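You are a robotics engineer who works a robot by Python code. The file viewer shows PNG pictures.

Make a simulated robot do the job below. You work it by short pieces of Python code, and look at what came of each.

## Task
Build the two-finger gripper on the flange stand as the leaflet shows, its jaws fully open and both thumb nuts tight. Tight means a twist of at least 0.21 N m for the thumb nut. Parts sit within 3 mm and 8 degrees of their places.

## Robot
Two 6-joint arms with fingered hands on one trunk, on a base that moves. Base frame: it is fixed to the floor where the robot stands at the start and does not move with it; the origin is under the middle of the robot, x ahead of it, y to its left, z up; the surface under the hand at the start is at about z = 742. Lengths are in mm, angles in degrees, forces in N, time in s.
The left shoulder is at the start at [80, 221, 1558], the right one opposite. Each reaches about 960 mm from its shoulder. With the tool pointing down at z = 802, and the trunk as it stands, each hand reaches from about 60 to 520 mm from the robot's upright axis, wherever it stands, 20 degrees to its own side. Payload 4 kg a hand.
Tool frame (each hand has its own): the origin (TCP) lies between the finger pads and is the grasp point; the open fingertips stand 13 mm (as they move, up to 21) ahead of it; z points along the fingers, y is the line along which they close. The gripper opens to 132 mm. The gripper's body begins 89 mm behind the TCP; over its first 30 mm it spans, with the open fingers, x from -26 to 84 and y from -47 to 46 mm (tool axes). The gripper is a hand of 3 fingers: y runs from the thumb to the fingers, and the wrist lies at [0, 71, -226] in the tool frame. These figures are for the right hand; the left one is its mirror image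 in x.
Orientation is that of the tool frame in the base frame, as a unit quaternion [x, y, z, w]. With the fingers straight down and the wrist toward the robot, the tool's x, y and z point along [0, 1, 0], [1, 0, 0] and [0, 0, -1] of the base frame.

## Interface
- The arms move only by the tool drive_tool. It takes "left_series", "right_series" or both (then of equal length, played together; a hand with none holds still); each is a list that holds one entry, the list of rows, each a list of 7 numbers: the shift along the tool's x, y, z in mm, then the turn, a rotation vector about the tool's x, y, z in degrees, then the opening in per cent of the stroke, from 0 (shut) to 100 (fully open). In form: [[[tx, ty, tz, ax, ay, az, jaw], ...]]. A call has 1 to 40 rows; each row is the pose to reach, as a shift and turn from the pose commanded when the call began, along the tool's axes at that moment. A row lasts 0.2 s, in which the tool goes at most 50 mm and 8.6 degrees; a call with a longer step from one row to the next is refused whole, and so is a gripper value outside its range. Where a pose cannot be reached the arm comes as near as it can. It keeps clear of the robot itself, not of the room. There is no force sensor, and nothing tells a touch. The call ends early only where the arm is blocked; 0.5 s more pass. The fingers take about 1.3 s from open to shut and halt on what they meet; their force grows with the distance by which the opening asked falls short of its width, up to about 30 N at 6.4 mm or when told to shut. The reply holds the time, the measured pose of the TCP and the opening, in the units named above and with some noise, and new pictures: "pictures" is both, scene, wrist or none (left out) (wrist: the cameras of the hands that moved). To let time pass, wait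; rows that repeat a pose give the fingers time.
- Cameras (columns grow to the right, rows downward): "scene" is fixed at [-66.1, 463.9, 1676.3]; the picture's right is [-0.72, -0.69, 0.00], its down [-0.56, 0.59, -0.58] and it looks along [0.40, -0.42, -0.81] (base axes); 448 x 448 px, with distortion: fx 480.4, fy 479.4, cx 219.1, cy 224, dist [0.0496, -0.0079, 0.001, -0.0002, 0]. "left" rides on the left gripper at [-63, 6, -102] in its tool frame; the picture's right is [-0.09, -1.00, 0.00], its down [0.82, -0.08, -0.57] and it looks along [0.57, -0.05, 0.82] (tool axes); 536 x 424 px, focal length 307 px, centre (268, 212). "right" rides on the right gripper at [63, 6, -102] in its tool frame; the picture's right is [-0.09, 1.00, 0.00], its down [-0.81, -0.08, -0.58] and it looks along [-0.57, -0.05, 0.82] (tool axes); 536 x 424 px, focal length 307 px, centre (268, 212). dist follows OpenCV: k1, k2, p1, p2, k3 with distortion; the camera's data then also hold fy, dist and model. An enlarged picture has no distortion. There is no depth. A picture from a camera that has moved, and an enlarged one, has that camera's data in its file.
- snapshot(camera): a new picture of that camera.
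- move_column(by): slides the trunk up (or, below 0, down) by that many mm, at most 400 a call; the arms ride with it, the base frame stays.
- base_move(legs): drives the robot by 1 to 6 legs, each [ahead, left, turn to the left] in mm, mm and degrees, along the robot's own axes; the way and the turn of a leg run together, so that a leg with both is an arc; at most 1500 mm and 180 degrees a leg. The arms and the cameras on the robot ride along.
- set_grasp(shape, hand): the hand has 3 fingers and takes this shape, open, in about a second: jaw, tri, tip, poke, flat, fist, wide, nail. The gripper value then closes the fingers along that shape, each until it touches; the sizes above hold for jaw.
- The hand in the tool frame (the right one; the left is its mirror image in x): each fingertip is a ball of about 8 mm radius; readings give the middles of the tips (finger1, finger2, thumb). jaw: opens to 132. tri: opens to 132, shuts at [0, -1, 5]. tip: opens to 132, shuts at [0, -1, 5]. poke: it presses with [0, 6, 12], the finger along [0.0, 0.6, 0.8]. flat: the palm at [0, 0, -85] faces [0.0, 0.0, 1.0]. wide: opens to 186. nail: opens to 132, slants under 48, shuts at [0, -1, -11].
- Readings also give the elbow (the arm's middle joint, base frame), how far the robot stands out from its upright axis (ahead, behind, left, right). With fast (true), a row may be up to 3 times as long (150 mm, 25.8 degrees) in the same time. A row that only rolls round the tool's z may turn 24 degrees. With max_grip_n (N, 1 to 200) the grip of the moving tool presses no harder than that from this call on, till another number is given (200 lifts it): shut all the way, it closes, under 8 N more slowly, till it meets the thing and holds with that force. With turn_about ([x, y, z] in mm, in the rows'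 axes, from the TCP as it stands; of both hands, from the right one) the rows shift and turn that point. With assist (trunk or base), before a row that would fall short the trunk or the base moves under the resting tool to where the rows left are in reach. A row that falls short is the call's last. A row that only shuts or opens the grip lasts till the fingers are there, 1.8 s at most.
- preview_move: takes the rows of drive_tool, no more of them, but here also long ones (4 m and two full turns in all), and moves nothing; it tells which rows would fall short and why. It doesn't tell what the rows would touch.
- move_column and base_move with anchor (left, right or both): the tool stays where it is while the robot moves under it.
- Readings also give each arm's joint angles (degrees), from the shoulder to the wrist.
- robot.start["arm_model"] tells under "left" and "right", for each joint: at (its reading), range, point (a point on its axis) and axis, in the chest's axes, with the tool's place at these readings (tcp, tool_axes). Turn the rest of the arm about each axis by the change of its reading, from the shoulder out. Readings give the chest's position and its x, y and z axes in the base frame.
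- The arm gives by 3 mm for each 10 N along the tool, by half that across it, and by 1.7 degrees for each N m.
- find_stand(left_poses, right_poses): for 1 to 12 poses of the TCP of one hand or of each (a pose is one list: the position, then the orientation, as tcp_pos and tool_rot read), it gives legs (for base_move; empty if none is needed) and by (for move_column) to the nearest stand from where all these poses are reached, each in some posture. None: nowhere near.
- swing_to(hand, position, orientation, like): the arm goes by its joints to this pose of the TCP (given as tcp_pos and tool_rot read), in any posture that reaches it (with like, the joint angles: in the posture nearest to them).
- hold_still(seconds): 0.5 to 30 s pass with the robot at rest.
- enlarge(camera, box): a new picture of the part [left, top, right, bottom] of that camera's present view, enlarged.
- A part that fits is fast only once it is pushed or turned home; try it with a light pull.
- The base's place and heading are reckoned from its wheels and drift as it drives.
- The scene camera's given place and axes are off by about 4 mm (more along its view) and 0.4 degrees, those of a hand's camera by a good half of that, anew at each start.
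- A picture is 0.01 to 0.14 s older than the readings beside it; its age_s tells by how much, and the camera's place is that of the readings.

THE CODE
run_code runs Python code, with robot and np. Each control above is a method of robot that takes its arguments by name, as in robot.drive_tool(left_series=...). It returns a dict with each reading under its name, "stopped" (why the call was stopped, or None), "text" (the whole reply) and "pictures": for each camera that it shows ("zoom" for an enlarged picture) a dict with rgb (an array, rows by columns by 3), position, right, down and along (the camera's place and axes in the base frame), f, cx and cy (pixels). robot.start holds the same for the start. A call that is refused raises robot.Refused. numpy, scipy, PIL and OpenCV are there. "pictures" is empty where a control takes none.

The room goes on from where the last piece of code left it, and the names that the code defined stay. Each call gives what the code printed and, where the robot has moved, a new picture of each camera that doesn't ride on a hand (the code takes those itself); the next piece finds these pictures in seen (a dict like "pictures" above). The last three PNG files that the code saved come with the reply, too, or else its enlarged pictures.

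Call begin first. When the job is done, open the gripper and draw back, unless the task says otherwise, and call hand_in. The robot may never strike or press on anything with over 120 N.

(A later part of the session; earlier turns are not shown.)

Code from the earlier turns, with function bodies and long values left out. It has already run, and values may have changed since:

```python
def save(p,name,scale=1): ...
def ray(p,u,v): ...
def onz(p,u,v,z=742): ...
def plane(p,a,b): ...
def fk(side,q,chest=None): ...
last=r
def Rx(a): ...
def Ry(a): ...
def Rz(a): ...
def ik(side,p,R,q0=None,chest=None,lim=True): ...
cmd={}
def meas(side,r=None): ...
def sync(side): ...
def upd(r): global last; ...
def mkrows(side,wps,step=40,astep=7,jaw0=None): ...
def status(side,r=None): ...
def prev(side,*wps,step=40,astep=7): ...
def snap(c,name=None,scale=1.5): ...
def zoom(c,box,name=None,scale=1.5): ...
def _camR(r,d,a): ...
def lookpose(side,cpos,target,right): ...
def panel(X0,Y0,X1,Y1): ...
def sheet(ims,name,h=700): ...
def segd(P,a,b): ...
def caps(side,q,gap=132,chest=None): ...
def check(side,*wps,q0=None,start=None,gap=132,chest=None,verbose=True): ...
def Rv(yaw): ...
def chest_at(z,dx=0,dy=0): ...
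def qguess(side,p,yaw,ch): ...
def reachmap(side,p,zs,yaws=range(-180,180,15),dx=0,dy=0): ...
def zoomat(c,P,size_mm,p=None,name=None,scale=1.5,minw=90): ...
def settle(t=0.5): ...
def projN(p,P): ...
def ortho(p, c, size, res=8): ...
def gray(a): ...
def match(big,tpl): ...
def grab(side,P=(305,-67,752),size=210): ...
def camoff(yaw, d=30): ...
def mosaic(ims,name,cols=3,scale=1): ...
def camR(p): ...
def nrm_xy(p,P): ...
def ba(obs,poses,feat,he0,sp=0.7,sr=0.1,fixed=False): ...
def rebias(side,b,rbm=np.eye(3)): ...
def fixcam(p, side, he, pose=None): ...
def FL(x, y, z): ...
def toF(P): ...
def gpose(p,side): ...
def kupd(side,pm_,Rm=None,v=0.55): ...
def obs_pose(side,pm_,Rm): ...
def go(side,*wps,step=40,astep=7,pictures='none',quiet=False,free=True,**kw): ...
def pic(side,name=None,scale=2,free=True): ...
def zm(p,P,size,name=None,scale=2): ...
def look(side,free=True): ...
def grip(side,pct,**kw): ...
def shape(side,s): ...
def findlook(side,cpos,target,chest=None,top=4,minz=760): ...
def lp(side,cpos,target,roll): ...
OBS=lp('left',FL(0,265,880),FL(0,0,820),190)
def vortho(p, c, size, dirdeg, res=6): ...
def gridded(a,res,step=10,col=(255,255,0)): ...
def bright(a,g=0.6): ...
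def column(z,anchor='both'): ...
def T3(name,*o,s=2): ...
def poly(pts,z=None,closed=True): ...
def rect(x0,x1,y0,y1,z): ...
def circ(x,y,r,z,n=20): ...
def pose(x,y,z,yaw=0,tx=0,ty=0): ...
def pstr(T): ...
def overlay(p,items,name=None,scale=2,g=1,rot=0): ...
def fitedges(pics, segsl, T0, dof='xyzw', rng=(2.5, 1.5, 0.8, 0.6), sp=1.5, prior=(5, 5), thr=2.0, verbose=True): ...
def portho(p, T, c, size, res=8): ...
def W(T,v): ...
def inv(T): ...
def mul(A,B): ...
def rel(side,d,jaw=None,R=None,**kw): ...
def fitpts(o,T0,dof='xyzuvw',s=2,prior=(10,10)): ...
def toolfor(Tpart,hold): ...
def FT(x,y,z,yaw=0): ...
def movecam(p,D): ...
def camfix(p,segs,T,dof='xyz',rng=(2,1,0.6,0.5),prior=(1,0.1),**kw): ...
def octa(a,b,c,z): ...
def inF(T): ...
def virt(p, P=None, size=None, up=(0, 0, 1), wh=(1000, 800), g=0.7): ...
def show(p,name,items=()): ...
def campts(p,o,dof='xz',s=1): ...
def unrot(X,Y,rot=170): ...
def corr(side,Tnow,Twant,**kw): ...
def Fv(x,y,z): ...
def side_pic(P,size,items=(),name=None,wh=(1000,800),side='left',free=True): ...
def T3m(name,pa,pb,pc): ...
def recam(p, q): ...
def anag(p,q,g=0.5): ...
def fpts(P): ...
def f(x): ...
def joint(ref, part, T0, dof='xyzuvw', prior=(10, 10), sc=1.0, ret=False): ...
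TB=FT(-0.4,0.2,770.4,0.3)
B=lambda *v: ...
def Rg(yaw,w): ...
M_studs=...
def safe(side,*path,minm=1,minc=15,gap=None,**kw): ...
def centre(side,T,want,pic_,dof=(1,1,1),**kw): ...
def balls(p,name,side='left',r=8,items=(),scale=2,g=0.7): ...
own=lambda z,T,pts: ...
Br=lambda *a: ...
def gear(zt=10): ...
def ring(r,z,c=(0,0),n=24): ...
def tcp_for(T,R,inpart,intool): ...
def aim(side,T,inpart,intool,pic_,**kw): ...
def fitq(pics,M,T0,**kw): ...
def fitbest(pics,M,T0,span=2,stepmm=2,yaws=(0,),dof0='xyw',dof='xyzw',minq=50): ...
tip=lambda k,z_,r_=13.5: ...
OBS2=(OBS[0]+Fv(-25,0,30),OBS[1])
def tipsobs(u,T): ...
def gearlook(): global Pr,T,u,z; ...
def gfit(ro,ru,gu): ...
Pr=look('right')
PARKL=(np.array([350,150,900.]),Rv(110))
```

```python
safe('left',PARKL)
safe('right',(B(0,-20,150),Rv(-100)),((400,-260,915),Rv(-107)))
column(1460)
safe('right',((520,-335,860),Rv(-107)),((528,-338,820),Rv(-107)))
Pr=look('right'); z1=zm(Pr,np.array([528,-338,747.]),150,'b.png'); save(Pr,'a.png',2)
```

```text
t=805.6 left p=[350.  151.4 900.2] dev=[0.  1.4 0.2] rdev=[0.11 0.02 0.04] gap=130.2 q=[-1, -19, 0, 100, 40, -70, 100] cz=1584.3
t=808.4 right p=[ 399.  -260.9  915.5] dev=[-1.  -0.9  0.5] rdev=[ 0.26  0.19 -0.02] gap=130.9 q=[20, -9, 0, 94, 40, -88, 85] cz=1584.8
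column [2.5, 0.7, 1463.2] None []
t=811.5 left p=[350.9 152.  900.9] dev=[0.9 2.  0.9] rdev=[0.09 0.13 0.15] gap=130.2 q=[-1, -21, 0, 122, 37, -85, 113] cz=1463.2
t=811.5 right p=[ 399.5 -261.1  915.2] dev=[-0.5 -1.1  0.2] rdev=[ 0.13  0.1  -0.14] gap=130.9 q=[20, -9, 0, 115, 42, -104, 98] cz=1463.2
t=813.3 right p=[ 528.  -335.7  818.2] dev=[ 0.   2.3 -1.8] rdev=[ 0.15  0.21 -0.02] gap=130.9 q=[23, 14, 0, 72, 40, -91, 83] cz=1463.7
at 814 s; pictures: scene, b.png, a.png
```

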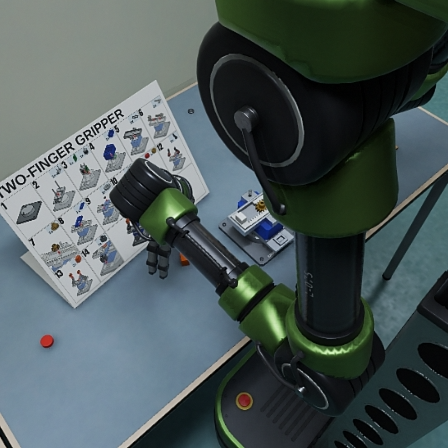

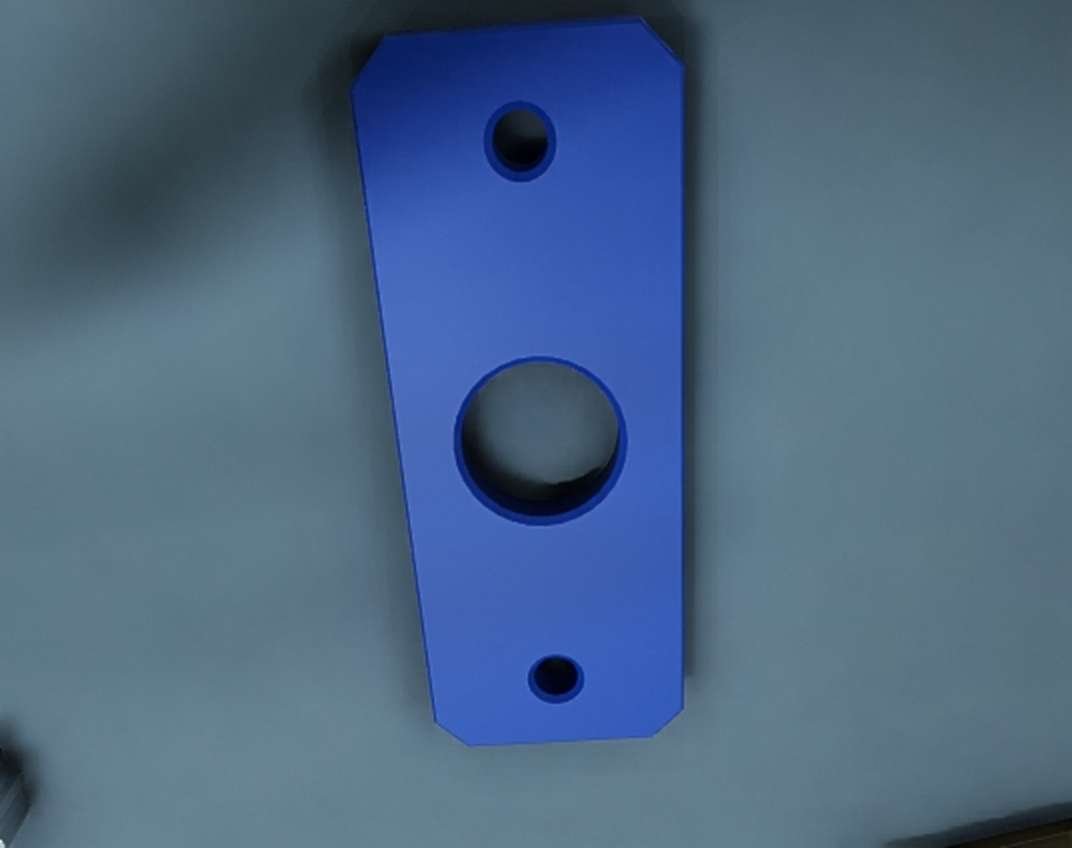

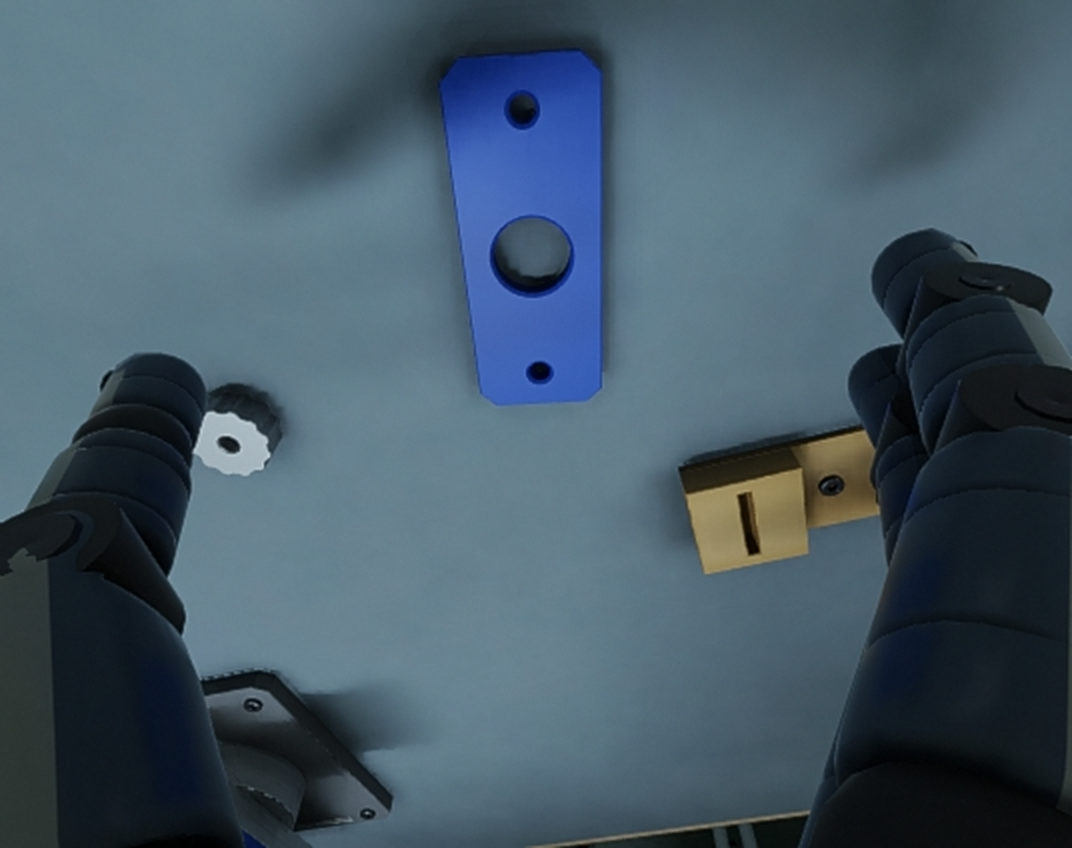

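```python
for zt_ in (745,746.5,748):
    h1_=onz(z1,520/2,141/2,zt_); h2_=onz(z1,556/2,679/2,zt_); print(zt_,h1_,h2_,np.linalg.norm(h1_-h2_))
zt_=746.8
h1_=onz(z1,520/2,141/2,zt_); h2_=onz(z1,556/2,679/2,zt_); d_=h1_-h2_
TC=pose(*((h1_+h2_)/2-[0,0,6]),np.degrees(np.arctan2(d_[1],d_[0]))); print(pstr(TC))
for uv_ in [(385,36),(351,91),(641,19),(686,67),(435,721),(470,746),(654,736),(685,708),(454,440),(628,440),(462,440),(619,440),(484,141),(556,141),(493,141),(548,141)]:
    print(uv_,W(inv(TC),onz(z1,uv_[0]/2,uv_[1]/2,zt_)))
```

```text
745 [ 561.46 -349.75  745.  ] [ 487.47 -324.63  745.  ] 78.13764374053537
746.5 [ 561.64 -349.86  746.5 ] [ 488.29 -324.95  746.5 ] 77.46699288438421
748 [ 561.83 -349.97  748.  ] [ 489.12 -325.28  748.  ] 76.79634202823306
[ 525.07 -337.45  740.8 ] yaw -18.76 tilt(x,y) -0.00,0.00
(385, 36) [50.84 15.18  6.  ]
(351, 91) [45.37 20.08  6.  ]
(641, 19) [ 50.7  -15.21   6.  ]
(686, 67) [ 45.42 -20.52   6.  ]
(435, 721) [-45.38  20.17   6.  ]
(470, 746) [-50.6   14.95   6.  ]
(654, 736) [-50.49 -15.47   6.  ]
(685, 708) [-45.38 -20.55   6.  ]
(454, 440) [ 1.3  12.15  6.  ]
(628, 440) [ -0.21 -12.43   6.  ]
(462, 440) [ 1.23 11.02  6.  ]
(619, 440) [ -0.14 -11.16   6.  ]
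(484, 141) [38.94  4.45  6.  ]
(556, 141) [38.39 -4.45  6.  ]
(493, 141) [38.87  3.34  6.  ]
(548, 141) [38.45 -3.46  6.  ]
at 814 s; pictures: none, as the robot has not moved
```

```python
M_cov=poly([(50,15),(45,20),(-45,20),(-50,15),(-50,-15),(-45,-20),(45,-20),(50,-15)],0)+ring(12.1,0)+ring(4.4,0,(38,0),12)+ring(4.4,0,(-38,0),12)
h1_=onz(z1,520/2,141/2,749.5); h2_=onz(z1,556/2,679/2,749.5); d_=h1_-h2_
TC=pose(*((h1_+h2_)/2),np.degrees(np.arctan2(d_[1],d_[0])))
TC=fitedges([z1],M_cov,TC,dof='xyzw',rng=(1.2,0.8,0.6))
yaw_of=lambda T:np.degrees(np.arctan2(T[1][1,0],T[1][0,0]))
shape('right','nail'); grip('right',35.5,max_grip_n=200)
safe('right',(TC[0]+[0,0,14],Rv(yaw_of(TC)-90)),step=15)
Pr=look('right'); z=zm(Pr,W(TC,(5,0,0)),130)
T=fitbest([z],M_cov,TC); print(mul(inv(Pr['tool']),T)[0],last['right_fingertips'])
balls(z,'b.png','right',items=[(M_cov,T)])
zz=zoomat('scene',TC[0],130,None,'a.png',2)
```

```text
fit [ 525.99 -337.81  749.43] yaw -18.78 tilt(x,y) -0.00,0.00 inliers ['79%']
nail 130.9 [[12.0, 74.2, 4.3], [-12.4, 73.8, 5.2], [-0.4, -75.5, 4.4]]
 grip 35.5 gap 47.0 [[12.5, 30.9, -10.8], [-11.6, 31.0, -10.8], [0.2, -33.3, -11.8]] 
t=818.4 right p=[ 523.6 -337.8  765.1] dev=[-2.39  0.01  1.67] rdev=[-0.24 -0.08  0.14] gap=47.0 q=[24, 15, 0, 61, 40, -82, 77] cz=1463.7
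best [ 526.51 -337.21  748.08] yaw -19.04 tilt(x,y) -0.00,0.00 79.0
[ 0.87 -1.1  16.13] [[12.5, 30.9, -10.8], [-11.6, 31.0, -10.8], [0.2, -33.3, -11.8]]
at 819 s; pictures: scene, b.png, a.png
```

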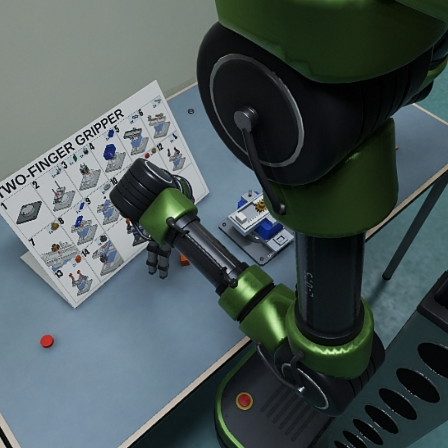

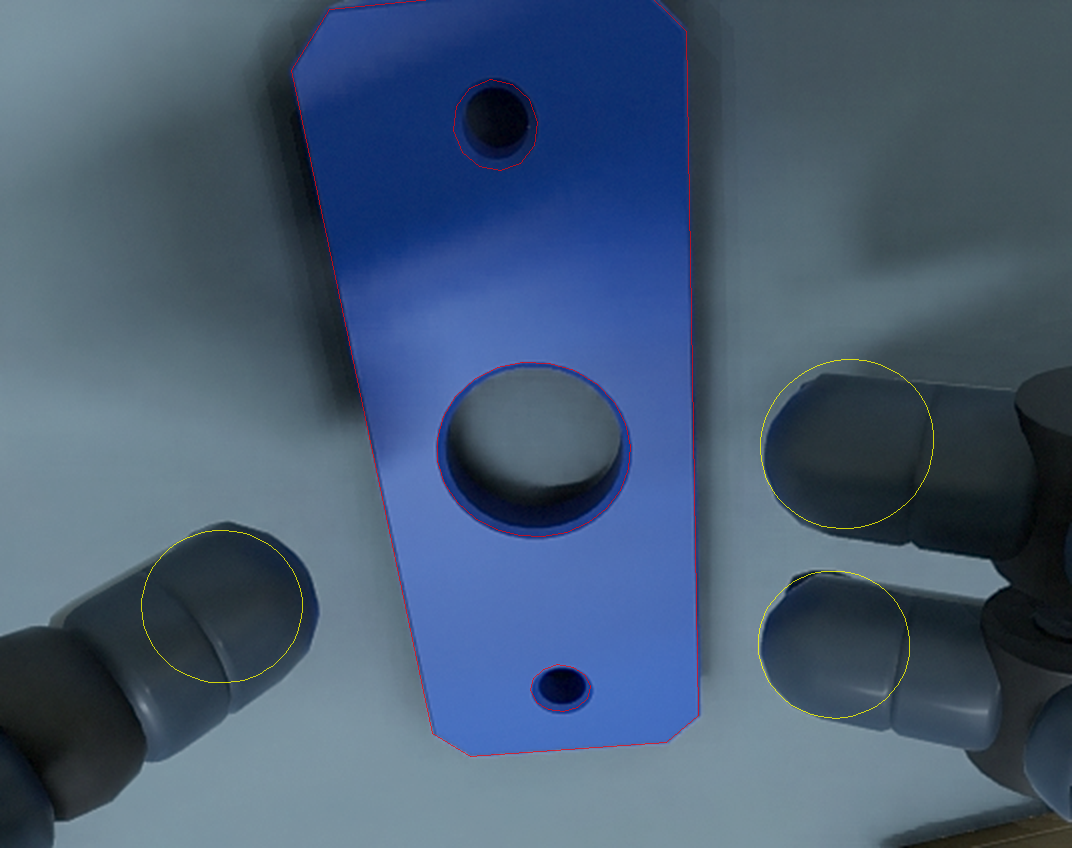

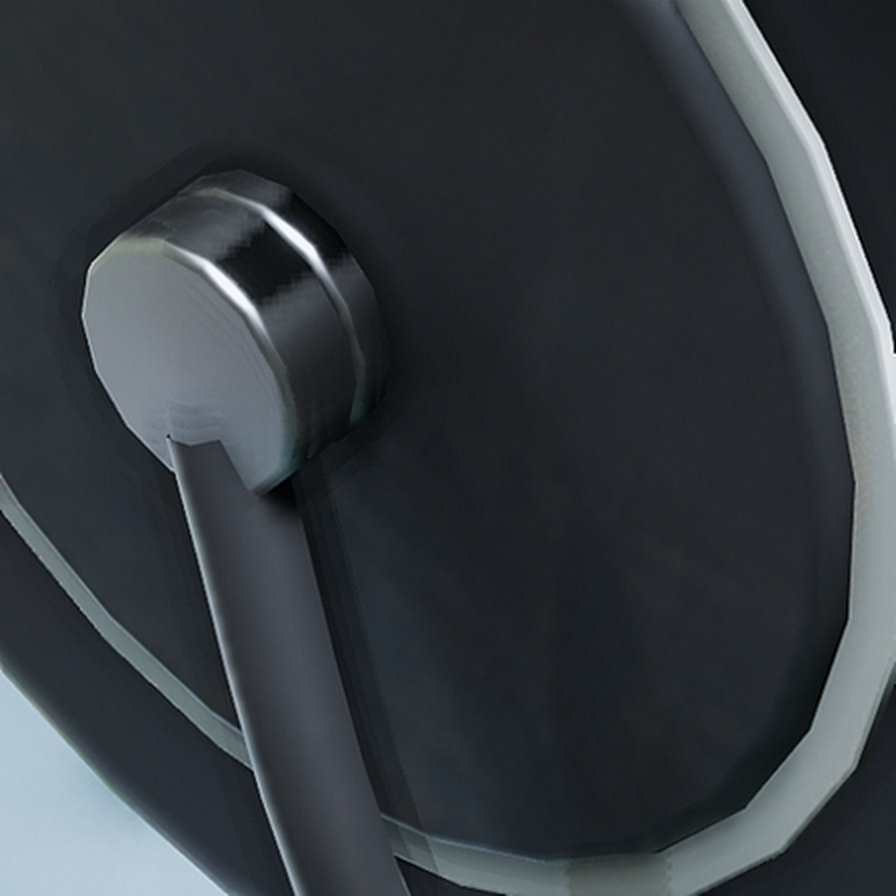

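```python
aim('right',T,(0,0,0),(0,-0.3,-4),Pr,step=4)
Pr=look('right'); z=zm(Pr,W(TC,(0,0,0)),130)
T=fitbest([z],M_cov,T); print(mul(inv(Pr['tool']),T)[0],last['right_fingertips'])
balls(z,'b.png','right',items=[(M_cov,T)])
```

```text
t=820.4 right p=[ 526.4 -338.4  744.2] dev=[-0.03 -0.89  0.12] rdev=[-0.18 -0.05  0.12] gap=47.0 q=[24, 17, 0, 54, 41, -78, 74] cz=1463.7
best [ 524.85 -336.48  748.44] yaw -19.01 tilt(x,y) -0.00,0.00 79.0
[-2.19 -0.86 -4.76] [[12.5, 30.9, -10.8], [-11.6, 31.0, -10.8], [0.2, -33.3, -11.8]]
at 821 s; pictures: scene, b.png
```

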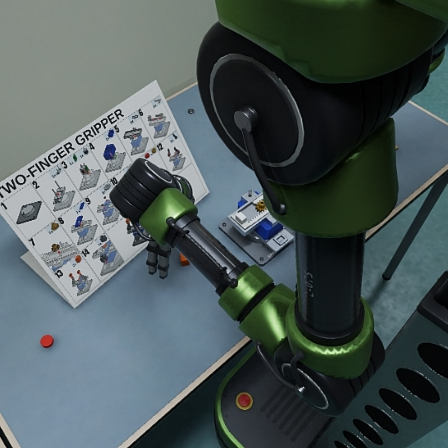

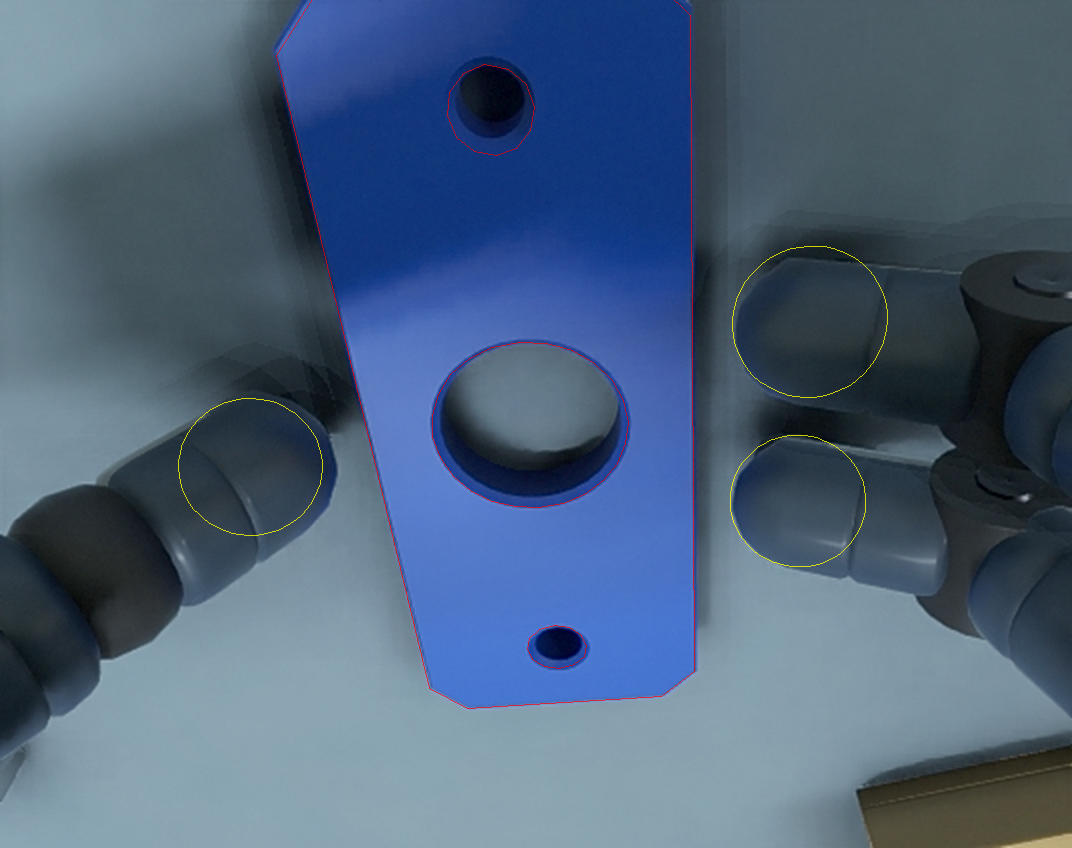

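```python
aim('right',T,(0,0,0),(-0.5,-0.5,-8),Pr,step=1.5,free=False)
for i in range(3): settle(); print(meas('right')[0]-cmd['right'][0])
grip('right',0,max_grip_n=7)
Pr=look('right',False); z=zm(Pr,W(TC,(0,0,0)),130)
T=fitbest([z],M_cov,T); print(mul(inv(Pr['tool']),T)[0],last['right_fingertips'],last['right_finger_gap'])
balls(z,'b.png','right',items=[(M_cov,T)])
```

```text
t=821.8 right p=[ 525.1 -336.   742.3] dev=[-0.07  1.14  1.86] rdev=[-0.14 -0.03  0.1 ] gap=47.0 q=[23, 17, 0, 54, 41, -78, 74] cz=1463.7
[-0.27  1.34  1.66]
[-0.27  1.34  1.66]
[-0.27  1.34  1.66]
 grip 0 gap 34.7 [[12.2, 25.0, -9.7], [-11.7, 25.5, -11.4], [0.0, -25.7, -11.9]] 
best [ 525.23 -336.2   748.06] yaw -18.59 tilt(x,y) -0.00,0.00 71.0
[-0.95 -0.51 -6.76] [[12.7, 24.7, -11.0], [-11.7, 25.5, -11.4], [0.0, -25.7, -11.9]] 34.7
at 825 s; pictures: scene, b.png
```

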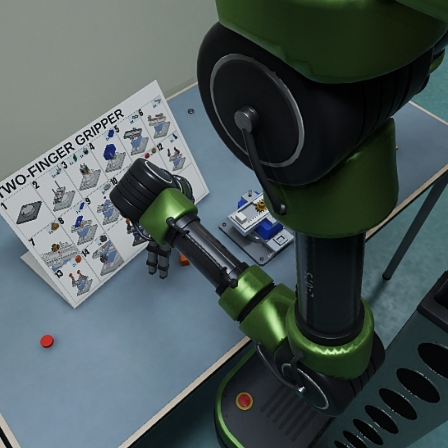

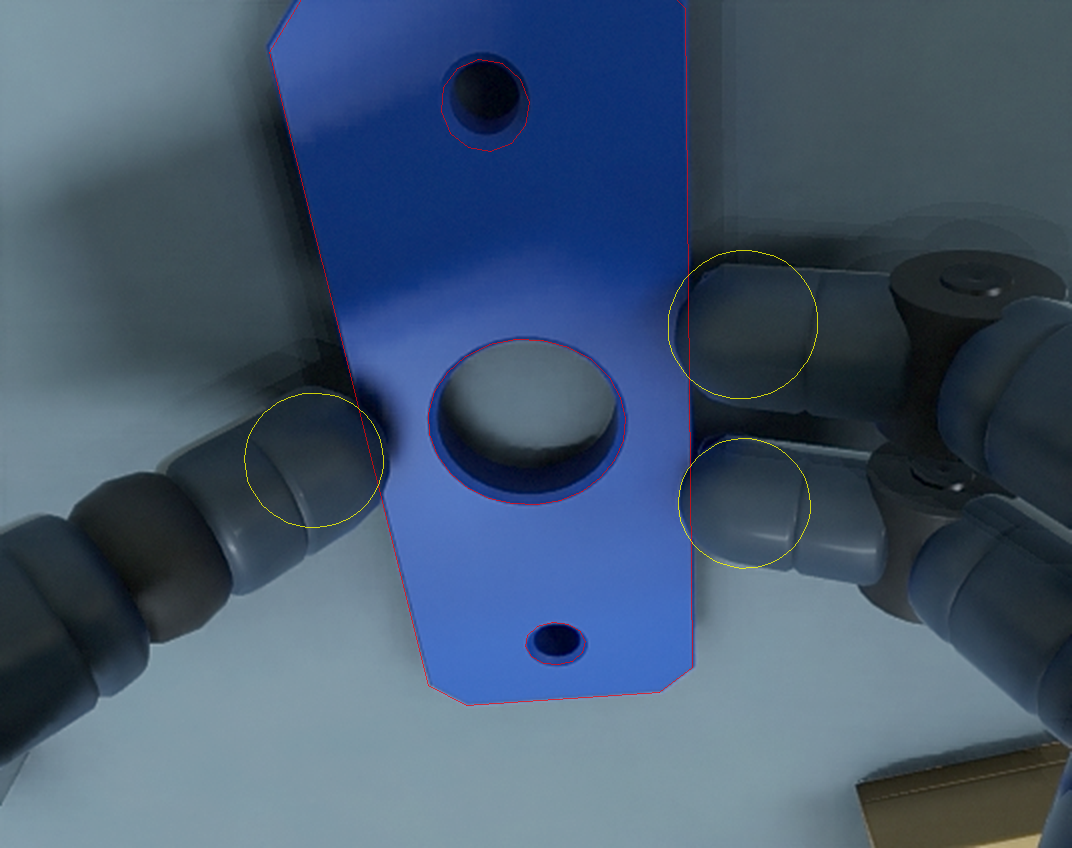

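```python
H0=mul(inv(Pr['tool']),T)
rel('right',(0,0,12),step=4,free=False)
Pr=look('right'); z=zm(Pr,W(Pr['tool'],(0,0,-5)),130)
balls(z,'b.png','right',items=[(M_cov,mul(Pr['tool'],H0))]); print(last['right_fingertips'],last['right_finger_gap'])
```

```text
t=826.4 right p=[ 525.9 -335.5  753.4] dev=[0.73 1.64 0.96] rdev=[-0.14 -0.03  0.1 ] gap=19.7 q=[23, 16, 0, 57, 40, -80, 76] cz=1463.7
[[12.0, 6.5, -11.4], [-11.6, 6.0, -10.6], [0.0, -6.0, -12.5]] 0.2
at 827 s; pictures: scene, b.png
```

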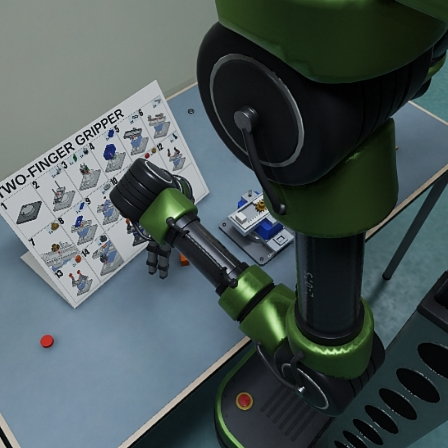

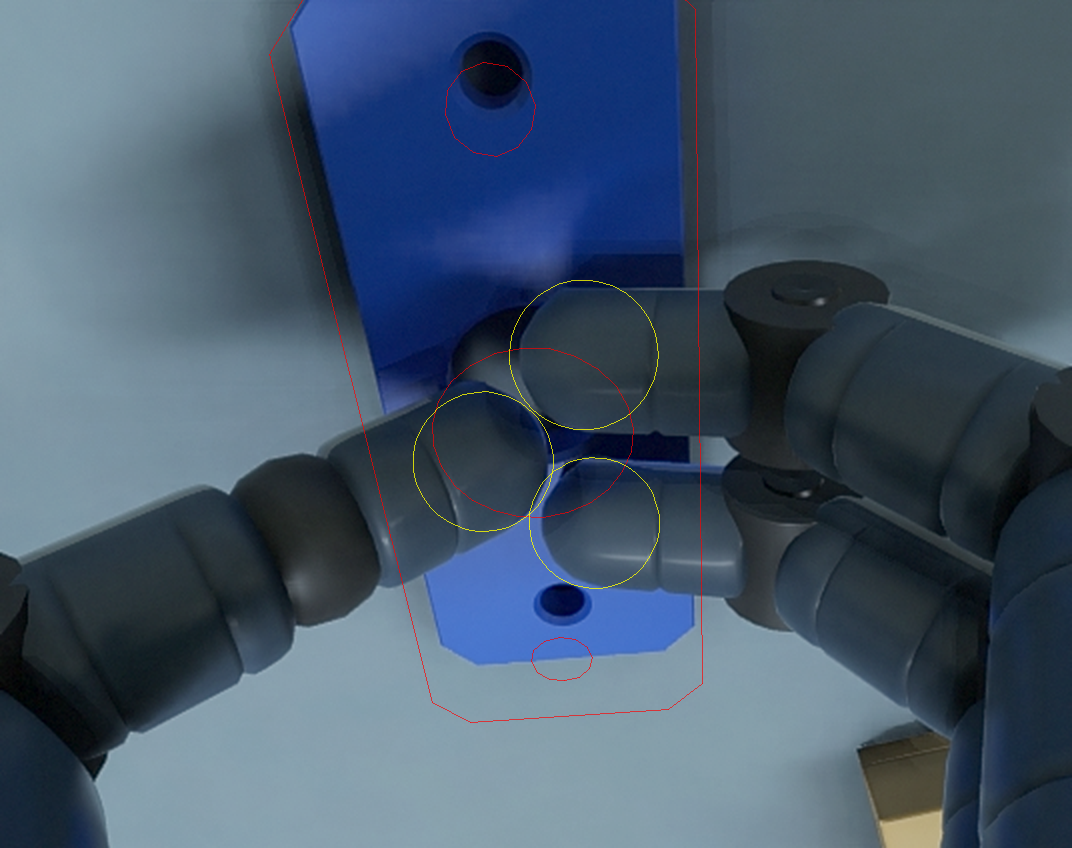

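```python
grip('right',35.5,max_grip_n=200)
Pr=look('right'); z=zm(Pr,W(TC,(0,0,0)),130)
T=fitbest([z],M_cov,T)
aim('right',T,(0,0,0),(-0.5,-0.5,-4.2),Pr,step=3)
Pr=look('right'); z=zm(Pr,W(TC,(0,0,0)),130)
T=fitbest([z],M_cov,T); print(mul(inv(Pr['tool']),T)[0])
grip('right',0,max_grip_n=10); upd(robot.hold_still(seconds=1))
Pr=look('right',False); z=zm(Pr,W(TC,(0,0,0)),70)
print(last['right_fingertips'],last['right_finger_gap'])
balls(z,'b.png','right',items=[(M_cov,T)],g=0.5)
```

```text
grip 35.5 gap 46.4 [[12.7, 31.2, -10.9], [-12.0, 30.9, -11.0], [-0.1, -32.4, -11.4]] 
best [ 525.7  -335.88  748.07] yaw -18.23 tilt(x,y) -0.00,0.00 79.0
t=829.8 right p=[ 525.2 -335.8  744.6] dev=[-0.82  0.73  0.73] rdev=[-0.07 -0.01  0.06] gap=46.8 q=[23, 17, 0, 55, 41, -79, 74] cz=1463.7
best [ 525.56 -335.46  747.75] yaw -18.24 tilt(x,y) -0.00,0.00 77.0
[-0.74 -0.65 -3.54]
 grip 0 gap 30.4 [[12.9, 23.3, -11.5], [-11.9, 23.6, -11.5], [-0.3, -23.0, -12.9]] 
[[12.9, 23.3, -11.5], [-11.9, 23.6, -11.5], [-0.3, -23.0, -12.9]] 30.0
at 833 s; pictures: scene, b.png
```

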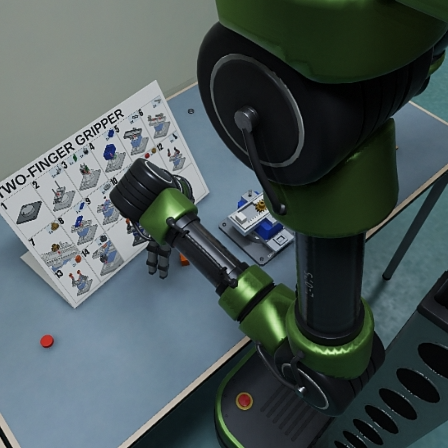

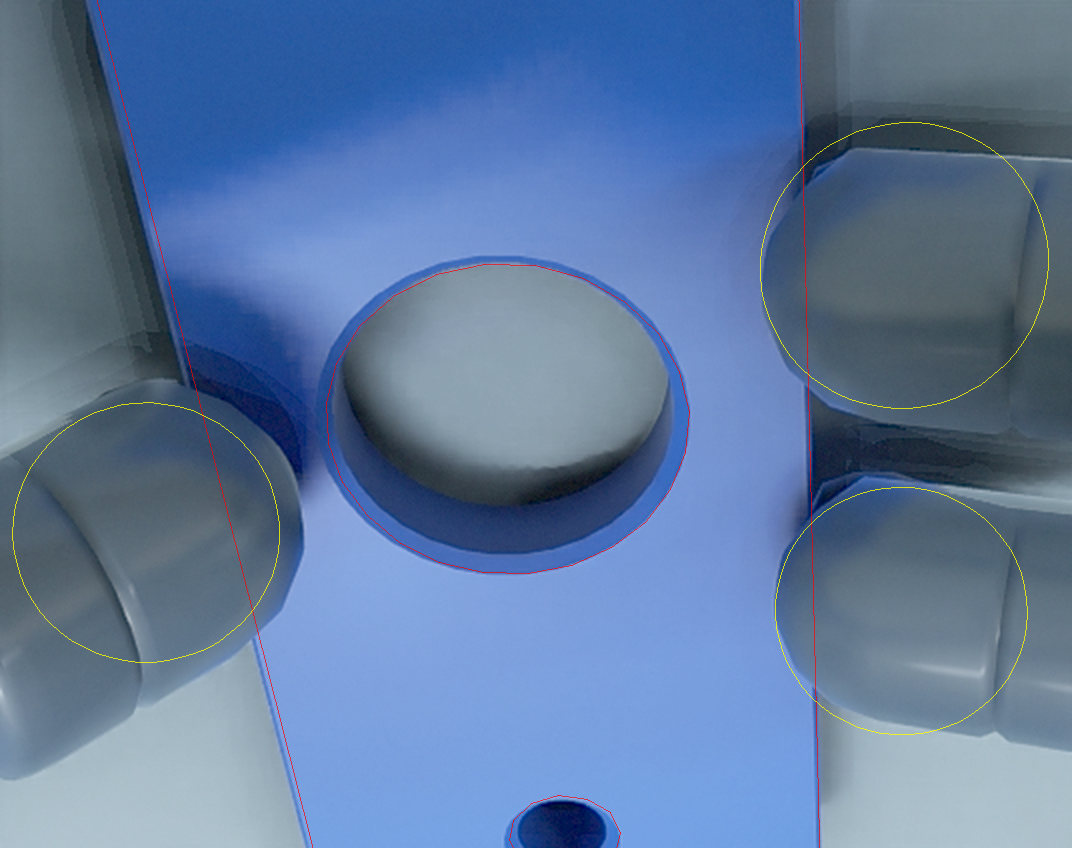

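```python
T=fitbest([zm(Pr,W(TC,(0,0,0)),130)],M_cov,T,span=0); H0=mul(inv(Pr['tool']),T)
rel('right',(0,0,6),step=1.5,free=False)
Pr=look('right'); z=zm(Pr,W(Pr['tool'],(0,0,-5)),130)
balls(z,'b.png','right',items=[(M_cov,mul(Pr['tool'],H0))]); print(last['right_fingertips'],last['right_finger_gap'])
```

```text
best [ 526.57 -335.54  749.03] yaw -18.37 tilt(x,y) -0.00,0.00 69.0
t=834.5 right p=[ 526.1 -336.3  750.1] dev=[ 0.04  0.03 -0.11] rdev=[-0.05 -0.01  0.05] gap=29.4 q=[23, 16, 0, 56, 40, -80, 75] cz=1463.7
[[12.9, 23.3, -11.5], [-11.9, 23.6, -11.5], [-0.5, -23.4, -11.6]] 29.4
at 835 s; pictures: scene, b.png
```

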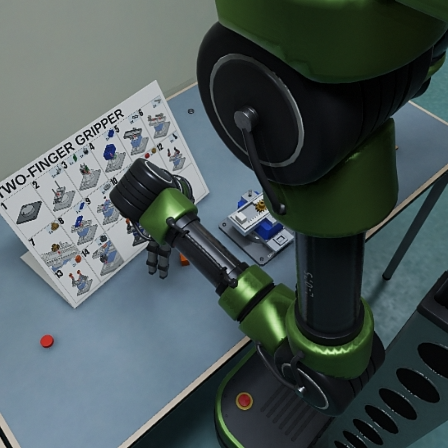

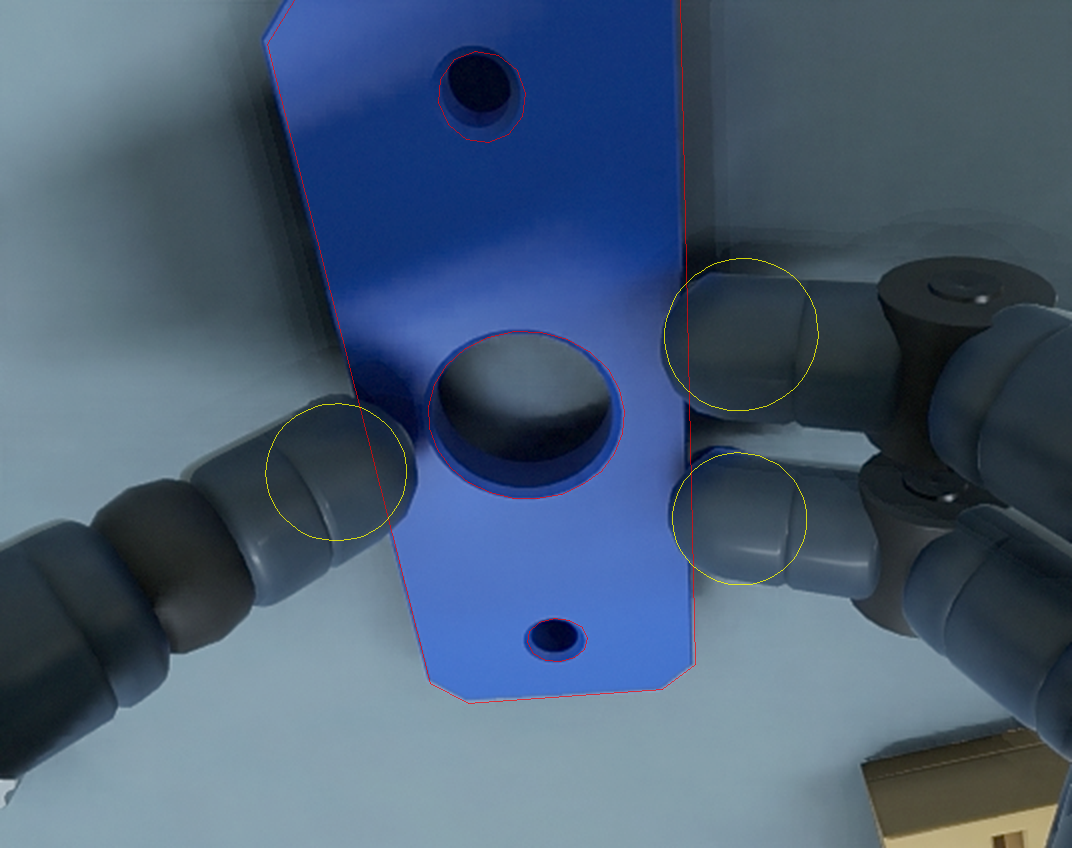

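```python
T=fitedges([z],M_cov,mul(Pr['tool'],H0),dof='xyzuvw',rng=(1,0.6,0.6)); HC=mul(inv(Pr['tool']),T); print(HC[0])
upd(robot.hold_still(seconds=4))
Pr=look('right'); z=zm(Pr,W(Pr['tool'],(0,0,-5)),130)
T=fitedges([z],M_cov,mul(Pr['tool'],HC),dof='xyzuvw',rng=(1,0.6,0.6)); HC=mul(inv(Pr['tool']),T); print(HC[0])
balls(z,'b.png','right',items=[(M_cov,T)]); print(last['right_fingertips'],last['right_finger_gap'])
```

```text
fit [ 526.74 -334.51  753.6 ] yaw -18.40 tilt(x,y) -1.28,0.34 inliers ['67%']
[-0.05 -1.84 -3.42]
fit [ 526.79 -334.6   753.8 ] yaw -18.42 tilt(x,y) -0.67,0.15 inliers ['66%']
[-0.04 -1.73 -3.63]
[[12.9, 23.3, -11.5], [-11.9, 23.6, -11.5], [0.5, -23.0, -13.4]] 30.0
at 839 s; pictures: scene, b.png
```

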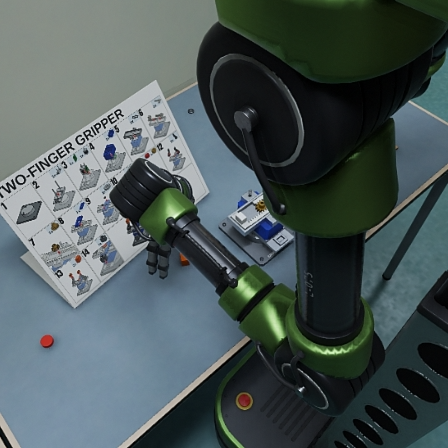

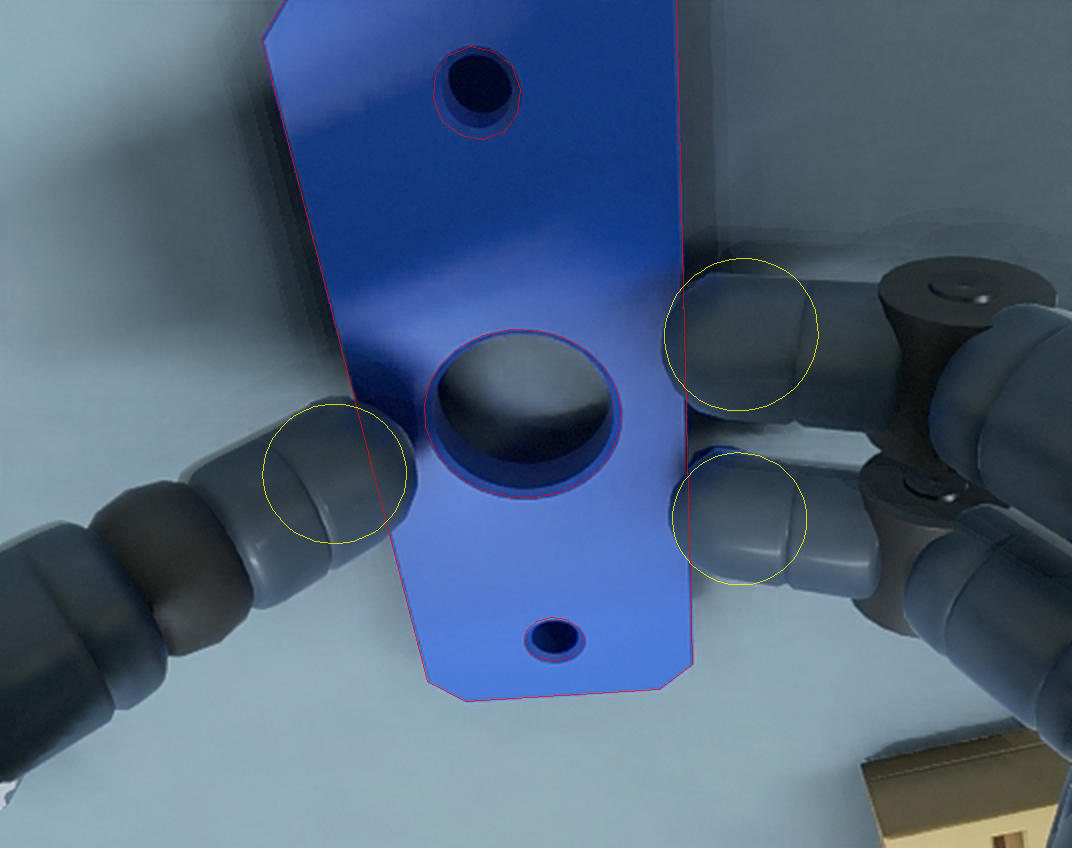

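```python
def onplane_tool(p,u,v,x0):
    Ti=inv(p['tool']); o_=W(Ti,p['position']); d_=Ti[1]@ray(p,u,v)[-1] if isinstance(ray(p,u,v),tuple) else Ti[1]@ray(p,u,v)
    return o_+d_*(x0-o_[0])/d_[0]
print('f1 distal joint',onplane_tool(z,968/2,289/2,21)); print('f2 distal joint',onplane_tool(z,931/2,483/2,-3)); print('thumb joint',onplane_tool(z,168/2,566/2,0))
save(Pr,'a.png',2)
```

```text
f1 distal joint [ 21.    42.27 -21.57]
f2 distal joint [ -3.    42.99 -18.84]
thumb joint [  0.   -38.22 -27.26]
at 839 s; pictures: a.png
```

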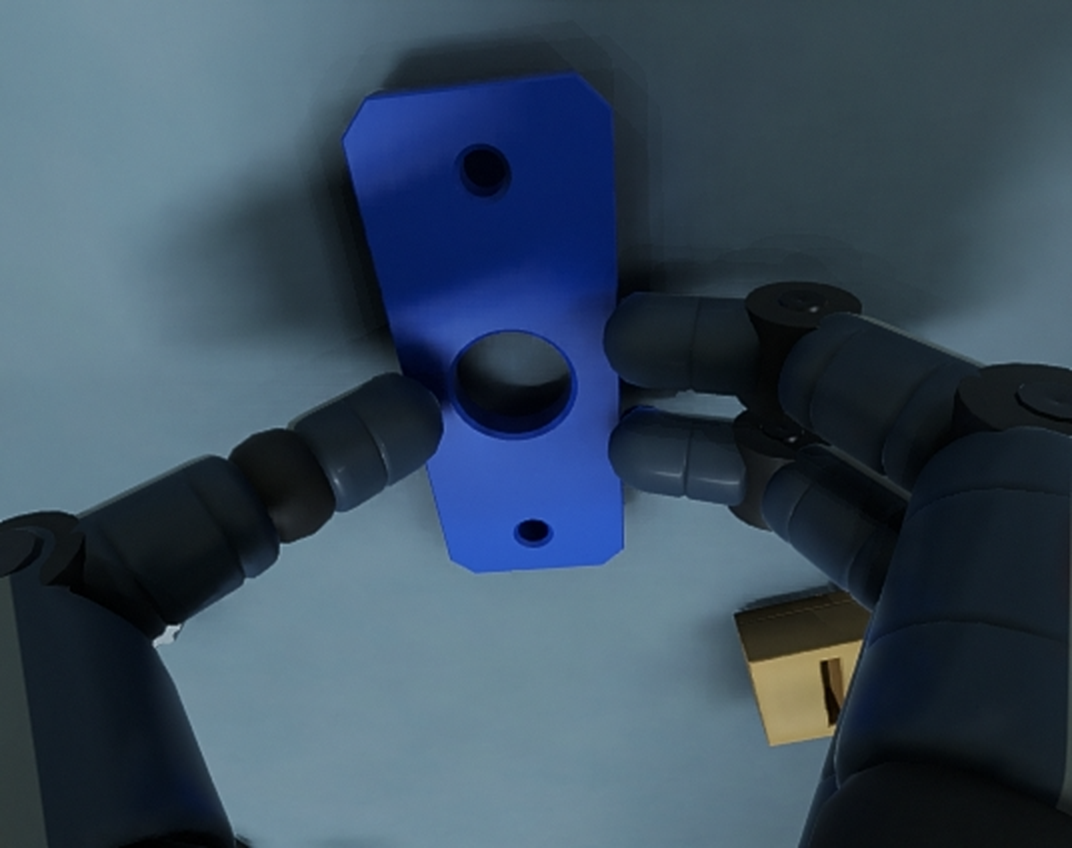

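```python
RC=Rz(-0.4)@TB[1]
Tt=toolfor((B(0,0,106),RC),HC)
safe('right',(cmd['right'][0]+[0,0,110],),((400,-230,895),Tt[1]),step=20,astep=4)
column(1590)
safe('left',(OBS[0]+[0,20,40],OBS[1]),OBS)
safe('right',(Tt[0]+[0,0,20],Tt[1]),Tt,step=15,astep=4)
Pr=look('right'); z=zm(Pr,W(Pr['tool'],(3,0,-5)),130)
T=fitedges([z],M_cov,mul(Pr['tool'],HC),dof='xyzuvw',rng=(1,0.6,0.6)); HC=mul(inv(Pr['tool']),T); print(HC[0],inF(T))
overlay(z,[(M_cov,T),(M_studs,TB)],'b.png',g=0.6)
u=side_pic(B(0,0,88),125,[(M_cov,T),(M_studs,TB)],'a.png',side='left')
```

```text
t=843.0 right p=[ 400.5 -227.4  895. ] dev=[0.5 2.6 0. ] rdev=[0.02 0.08 0.01] gap=30.0 q=[14, -9, 0, 111, 41, -105, 91] cz=1462.5
column [2.6, -0.3, 1586.6] None []
t=845.9 left p=[351.4 150.9 898.2] dev=[ 0.57 -0.95 -2.63] rdev=[ 0.1  -0.    0.13] gap=130.2 q=[-1, -19, 0, 99, 40, -69, 100] cz=1586.4
t=845.9 right p=[ 400.2 -227.5  894.3] dev=[ 0.2  2.5 -0.7] rdev=[ 0.14  0.19 -0.11] gap=30.0 q=[14, -7, 0, 88, 40, -89, 78] cz=1586.4
t=848.8 left p=[323.5  83.2 850.1] dev=[-2.21 -0.93  2.48] rdev=[ 0.26 -0.07 -0.12] gap=130.2 q=[10, -20, 0, 76, 86, -49, 110] cz=1586.4
t=852.4 right p=[309.8 -64.1 873. ] dev=[-1.01  1.97  0.24] rdev=[ 0.23 -0.28 -0.11] gap=30.0 q=[-21, -19, 0, 95, 41, -62, 100] cz=1586.7
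fit [310.45 -62.94 877.09] yaw -5.30 tilt(x,y) 0.46,-0.23 inliers ['71%']
[-0.36 -1.71 -3.48] F: [ -0.99   1.58 877.09] yaw -0.34 tilt(x,y) 0.48,-0.19
at 853 s; pictures: scene, b.png, a.png
```

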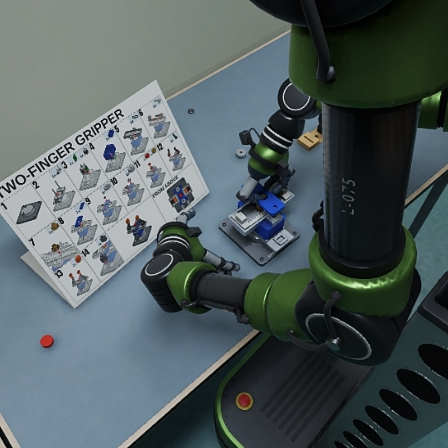

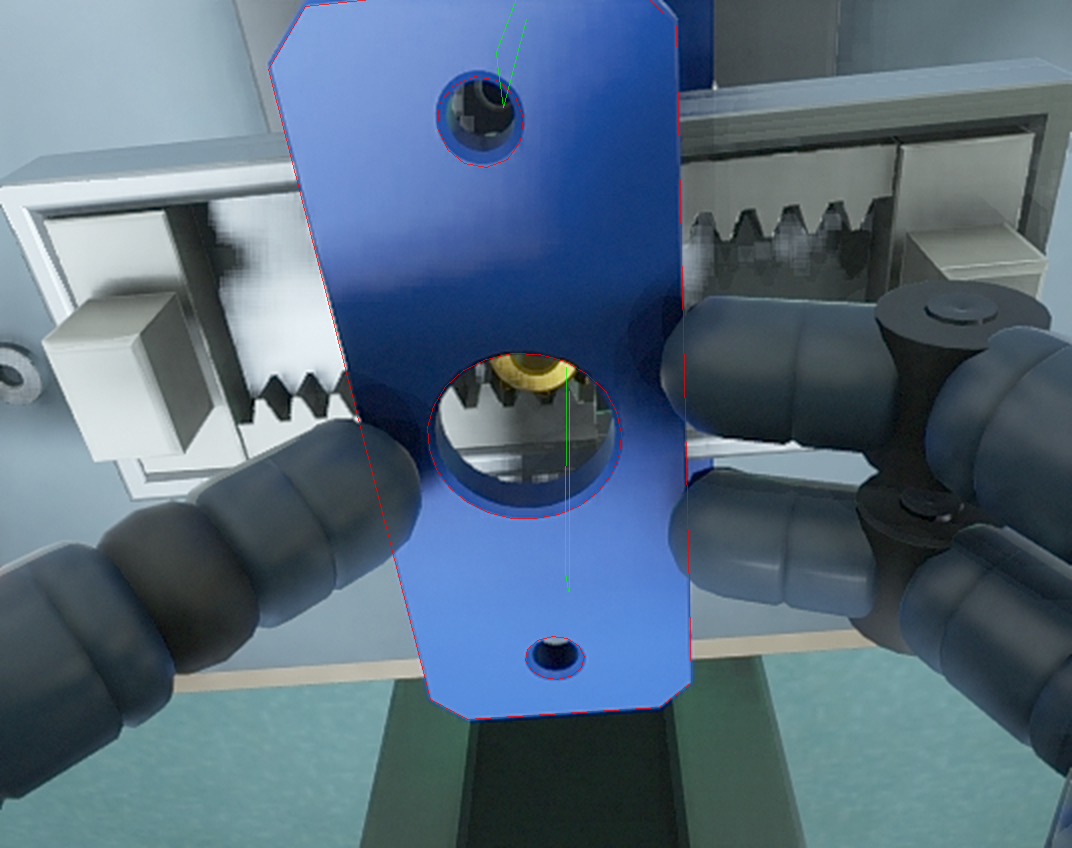

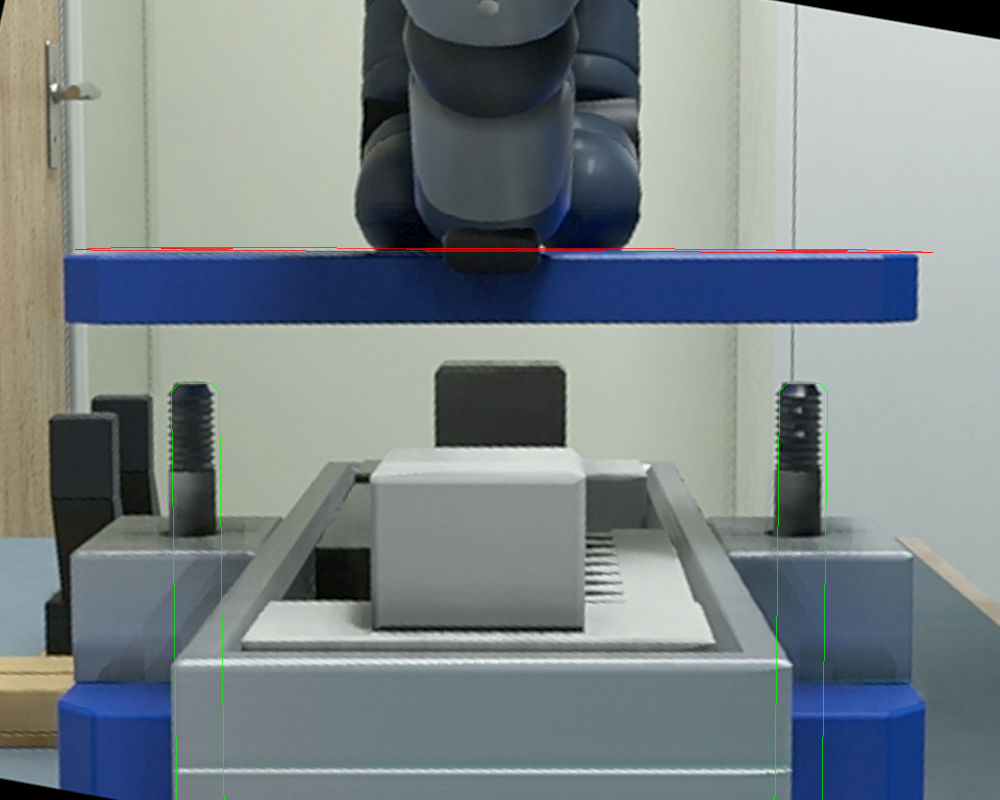

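```python
rel('right',Fv(-0.5,-1.2,-5.3),step=2)
def covlook():
    global Pr,z,u,T,zh
    Pr=look('right',False); z=zm(Pr,W(Pr['tool'],(3,0,-5)),130)
    T,q_=fitq([z],M_cov,mul(Pr['tool'],HC),dof='xyzuvw',rng=(1,0.6,0.6)); print(inF(T),q_,'in hand',pstr(mul(inv(HC),mul(inv(Pr['tool']),T))))
    zh=zm(Pr,W(T,(38,0,-4)),26); overlay(zh,[(ring(4.4,0,(38,0))+ring(3.35,-1,(38,0)),T),(ring(3.35,-7,(38,0)),T)],'b.png',g=0.5)
    u=side_pic(B(0,0,88),125,[],'a.png',side='left')
covlook()
```

```text
t=854.3 right p=[310.  -67.1 868.1] dev=[-0.07 -1.31 -0.2 ] rdev=[ 0.16 -0.1  -0.07] gap=30.0 q=[-20, -19, 0, 94, 42, -62, 99] cz=1586.7
F: [  0.35  -2.46 871.46] yaw -0.32 tilt(x,y) 0.44,-0.04 73.0 in hand [ 0.02 -0.02 -0.03] yaw -0.03 tilt(x,y) 0.02,0.08
at 855 s; pictures: scene, b.png, a.png
```

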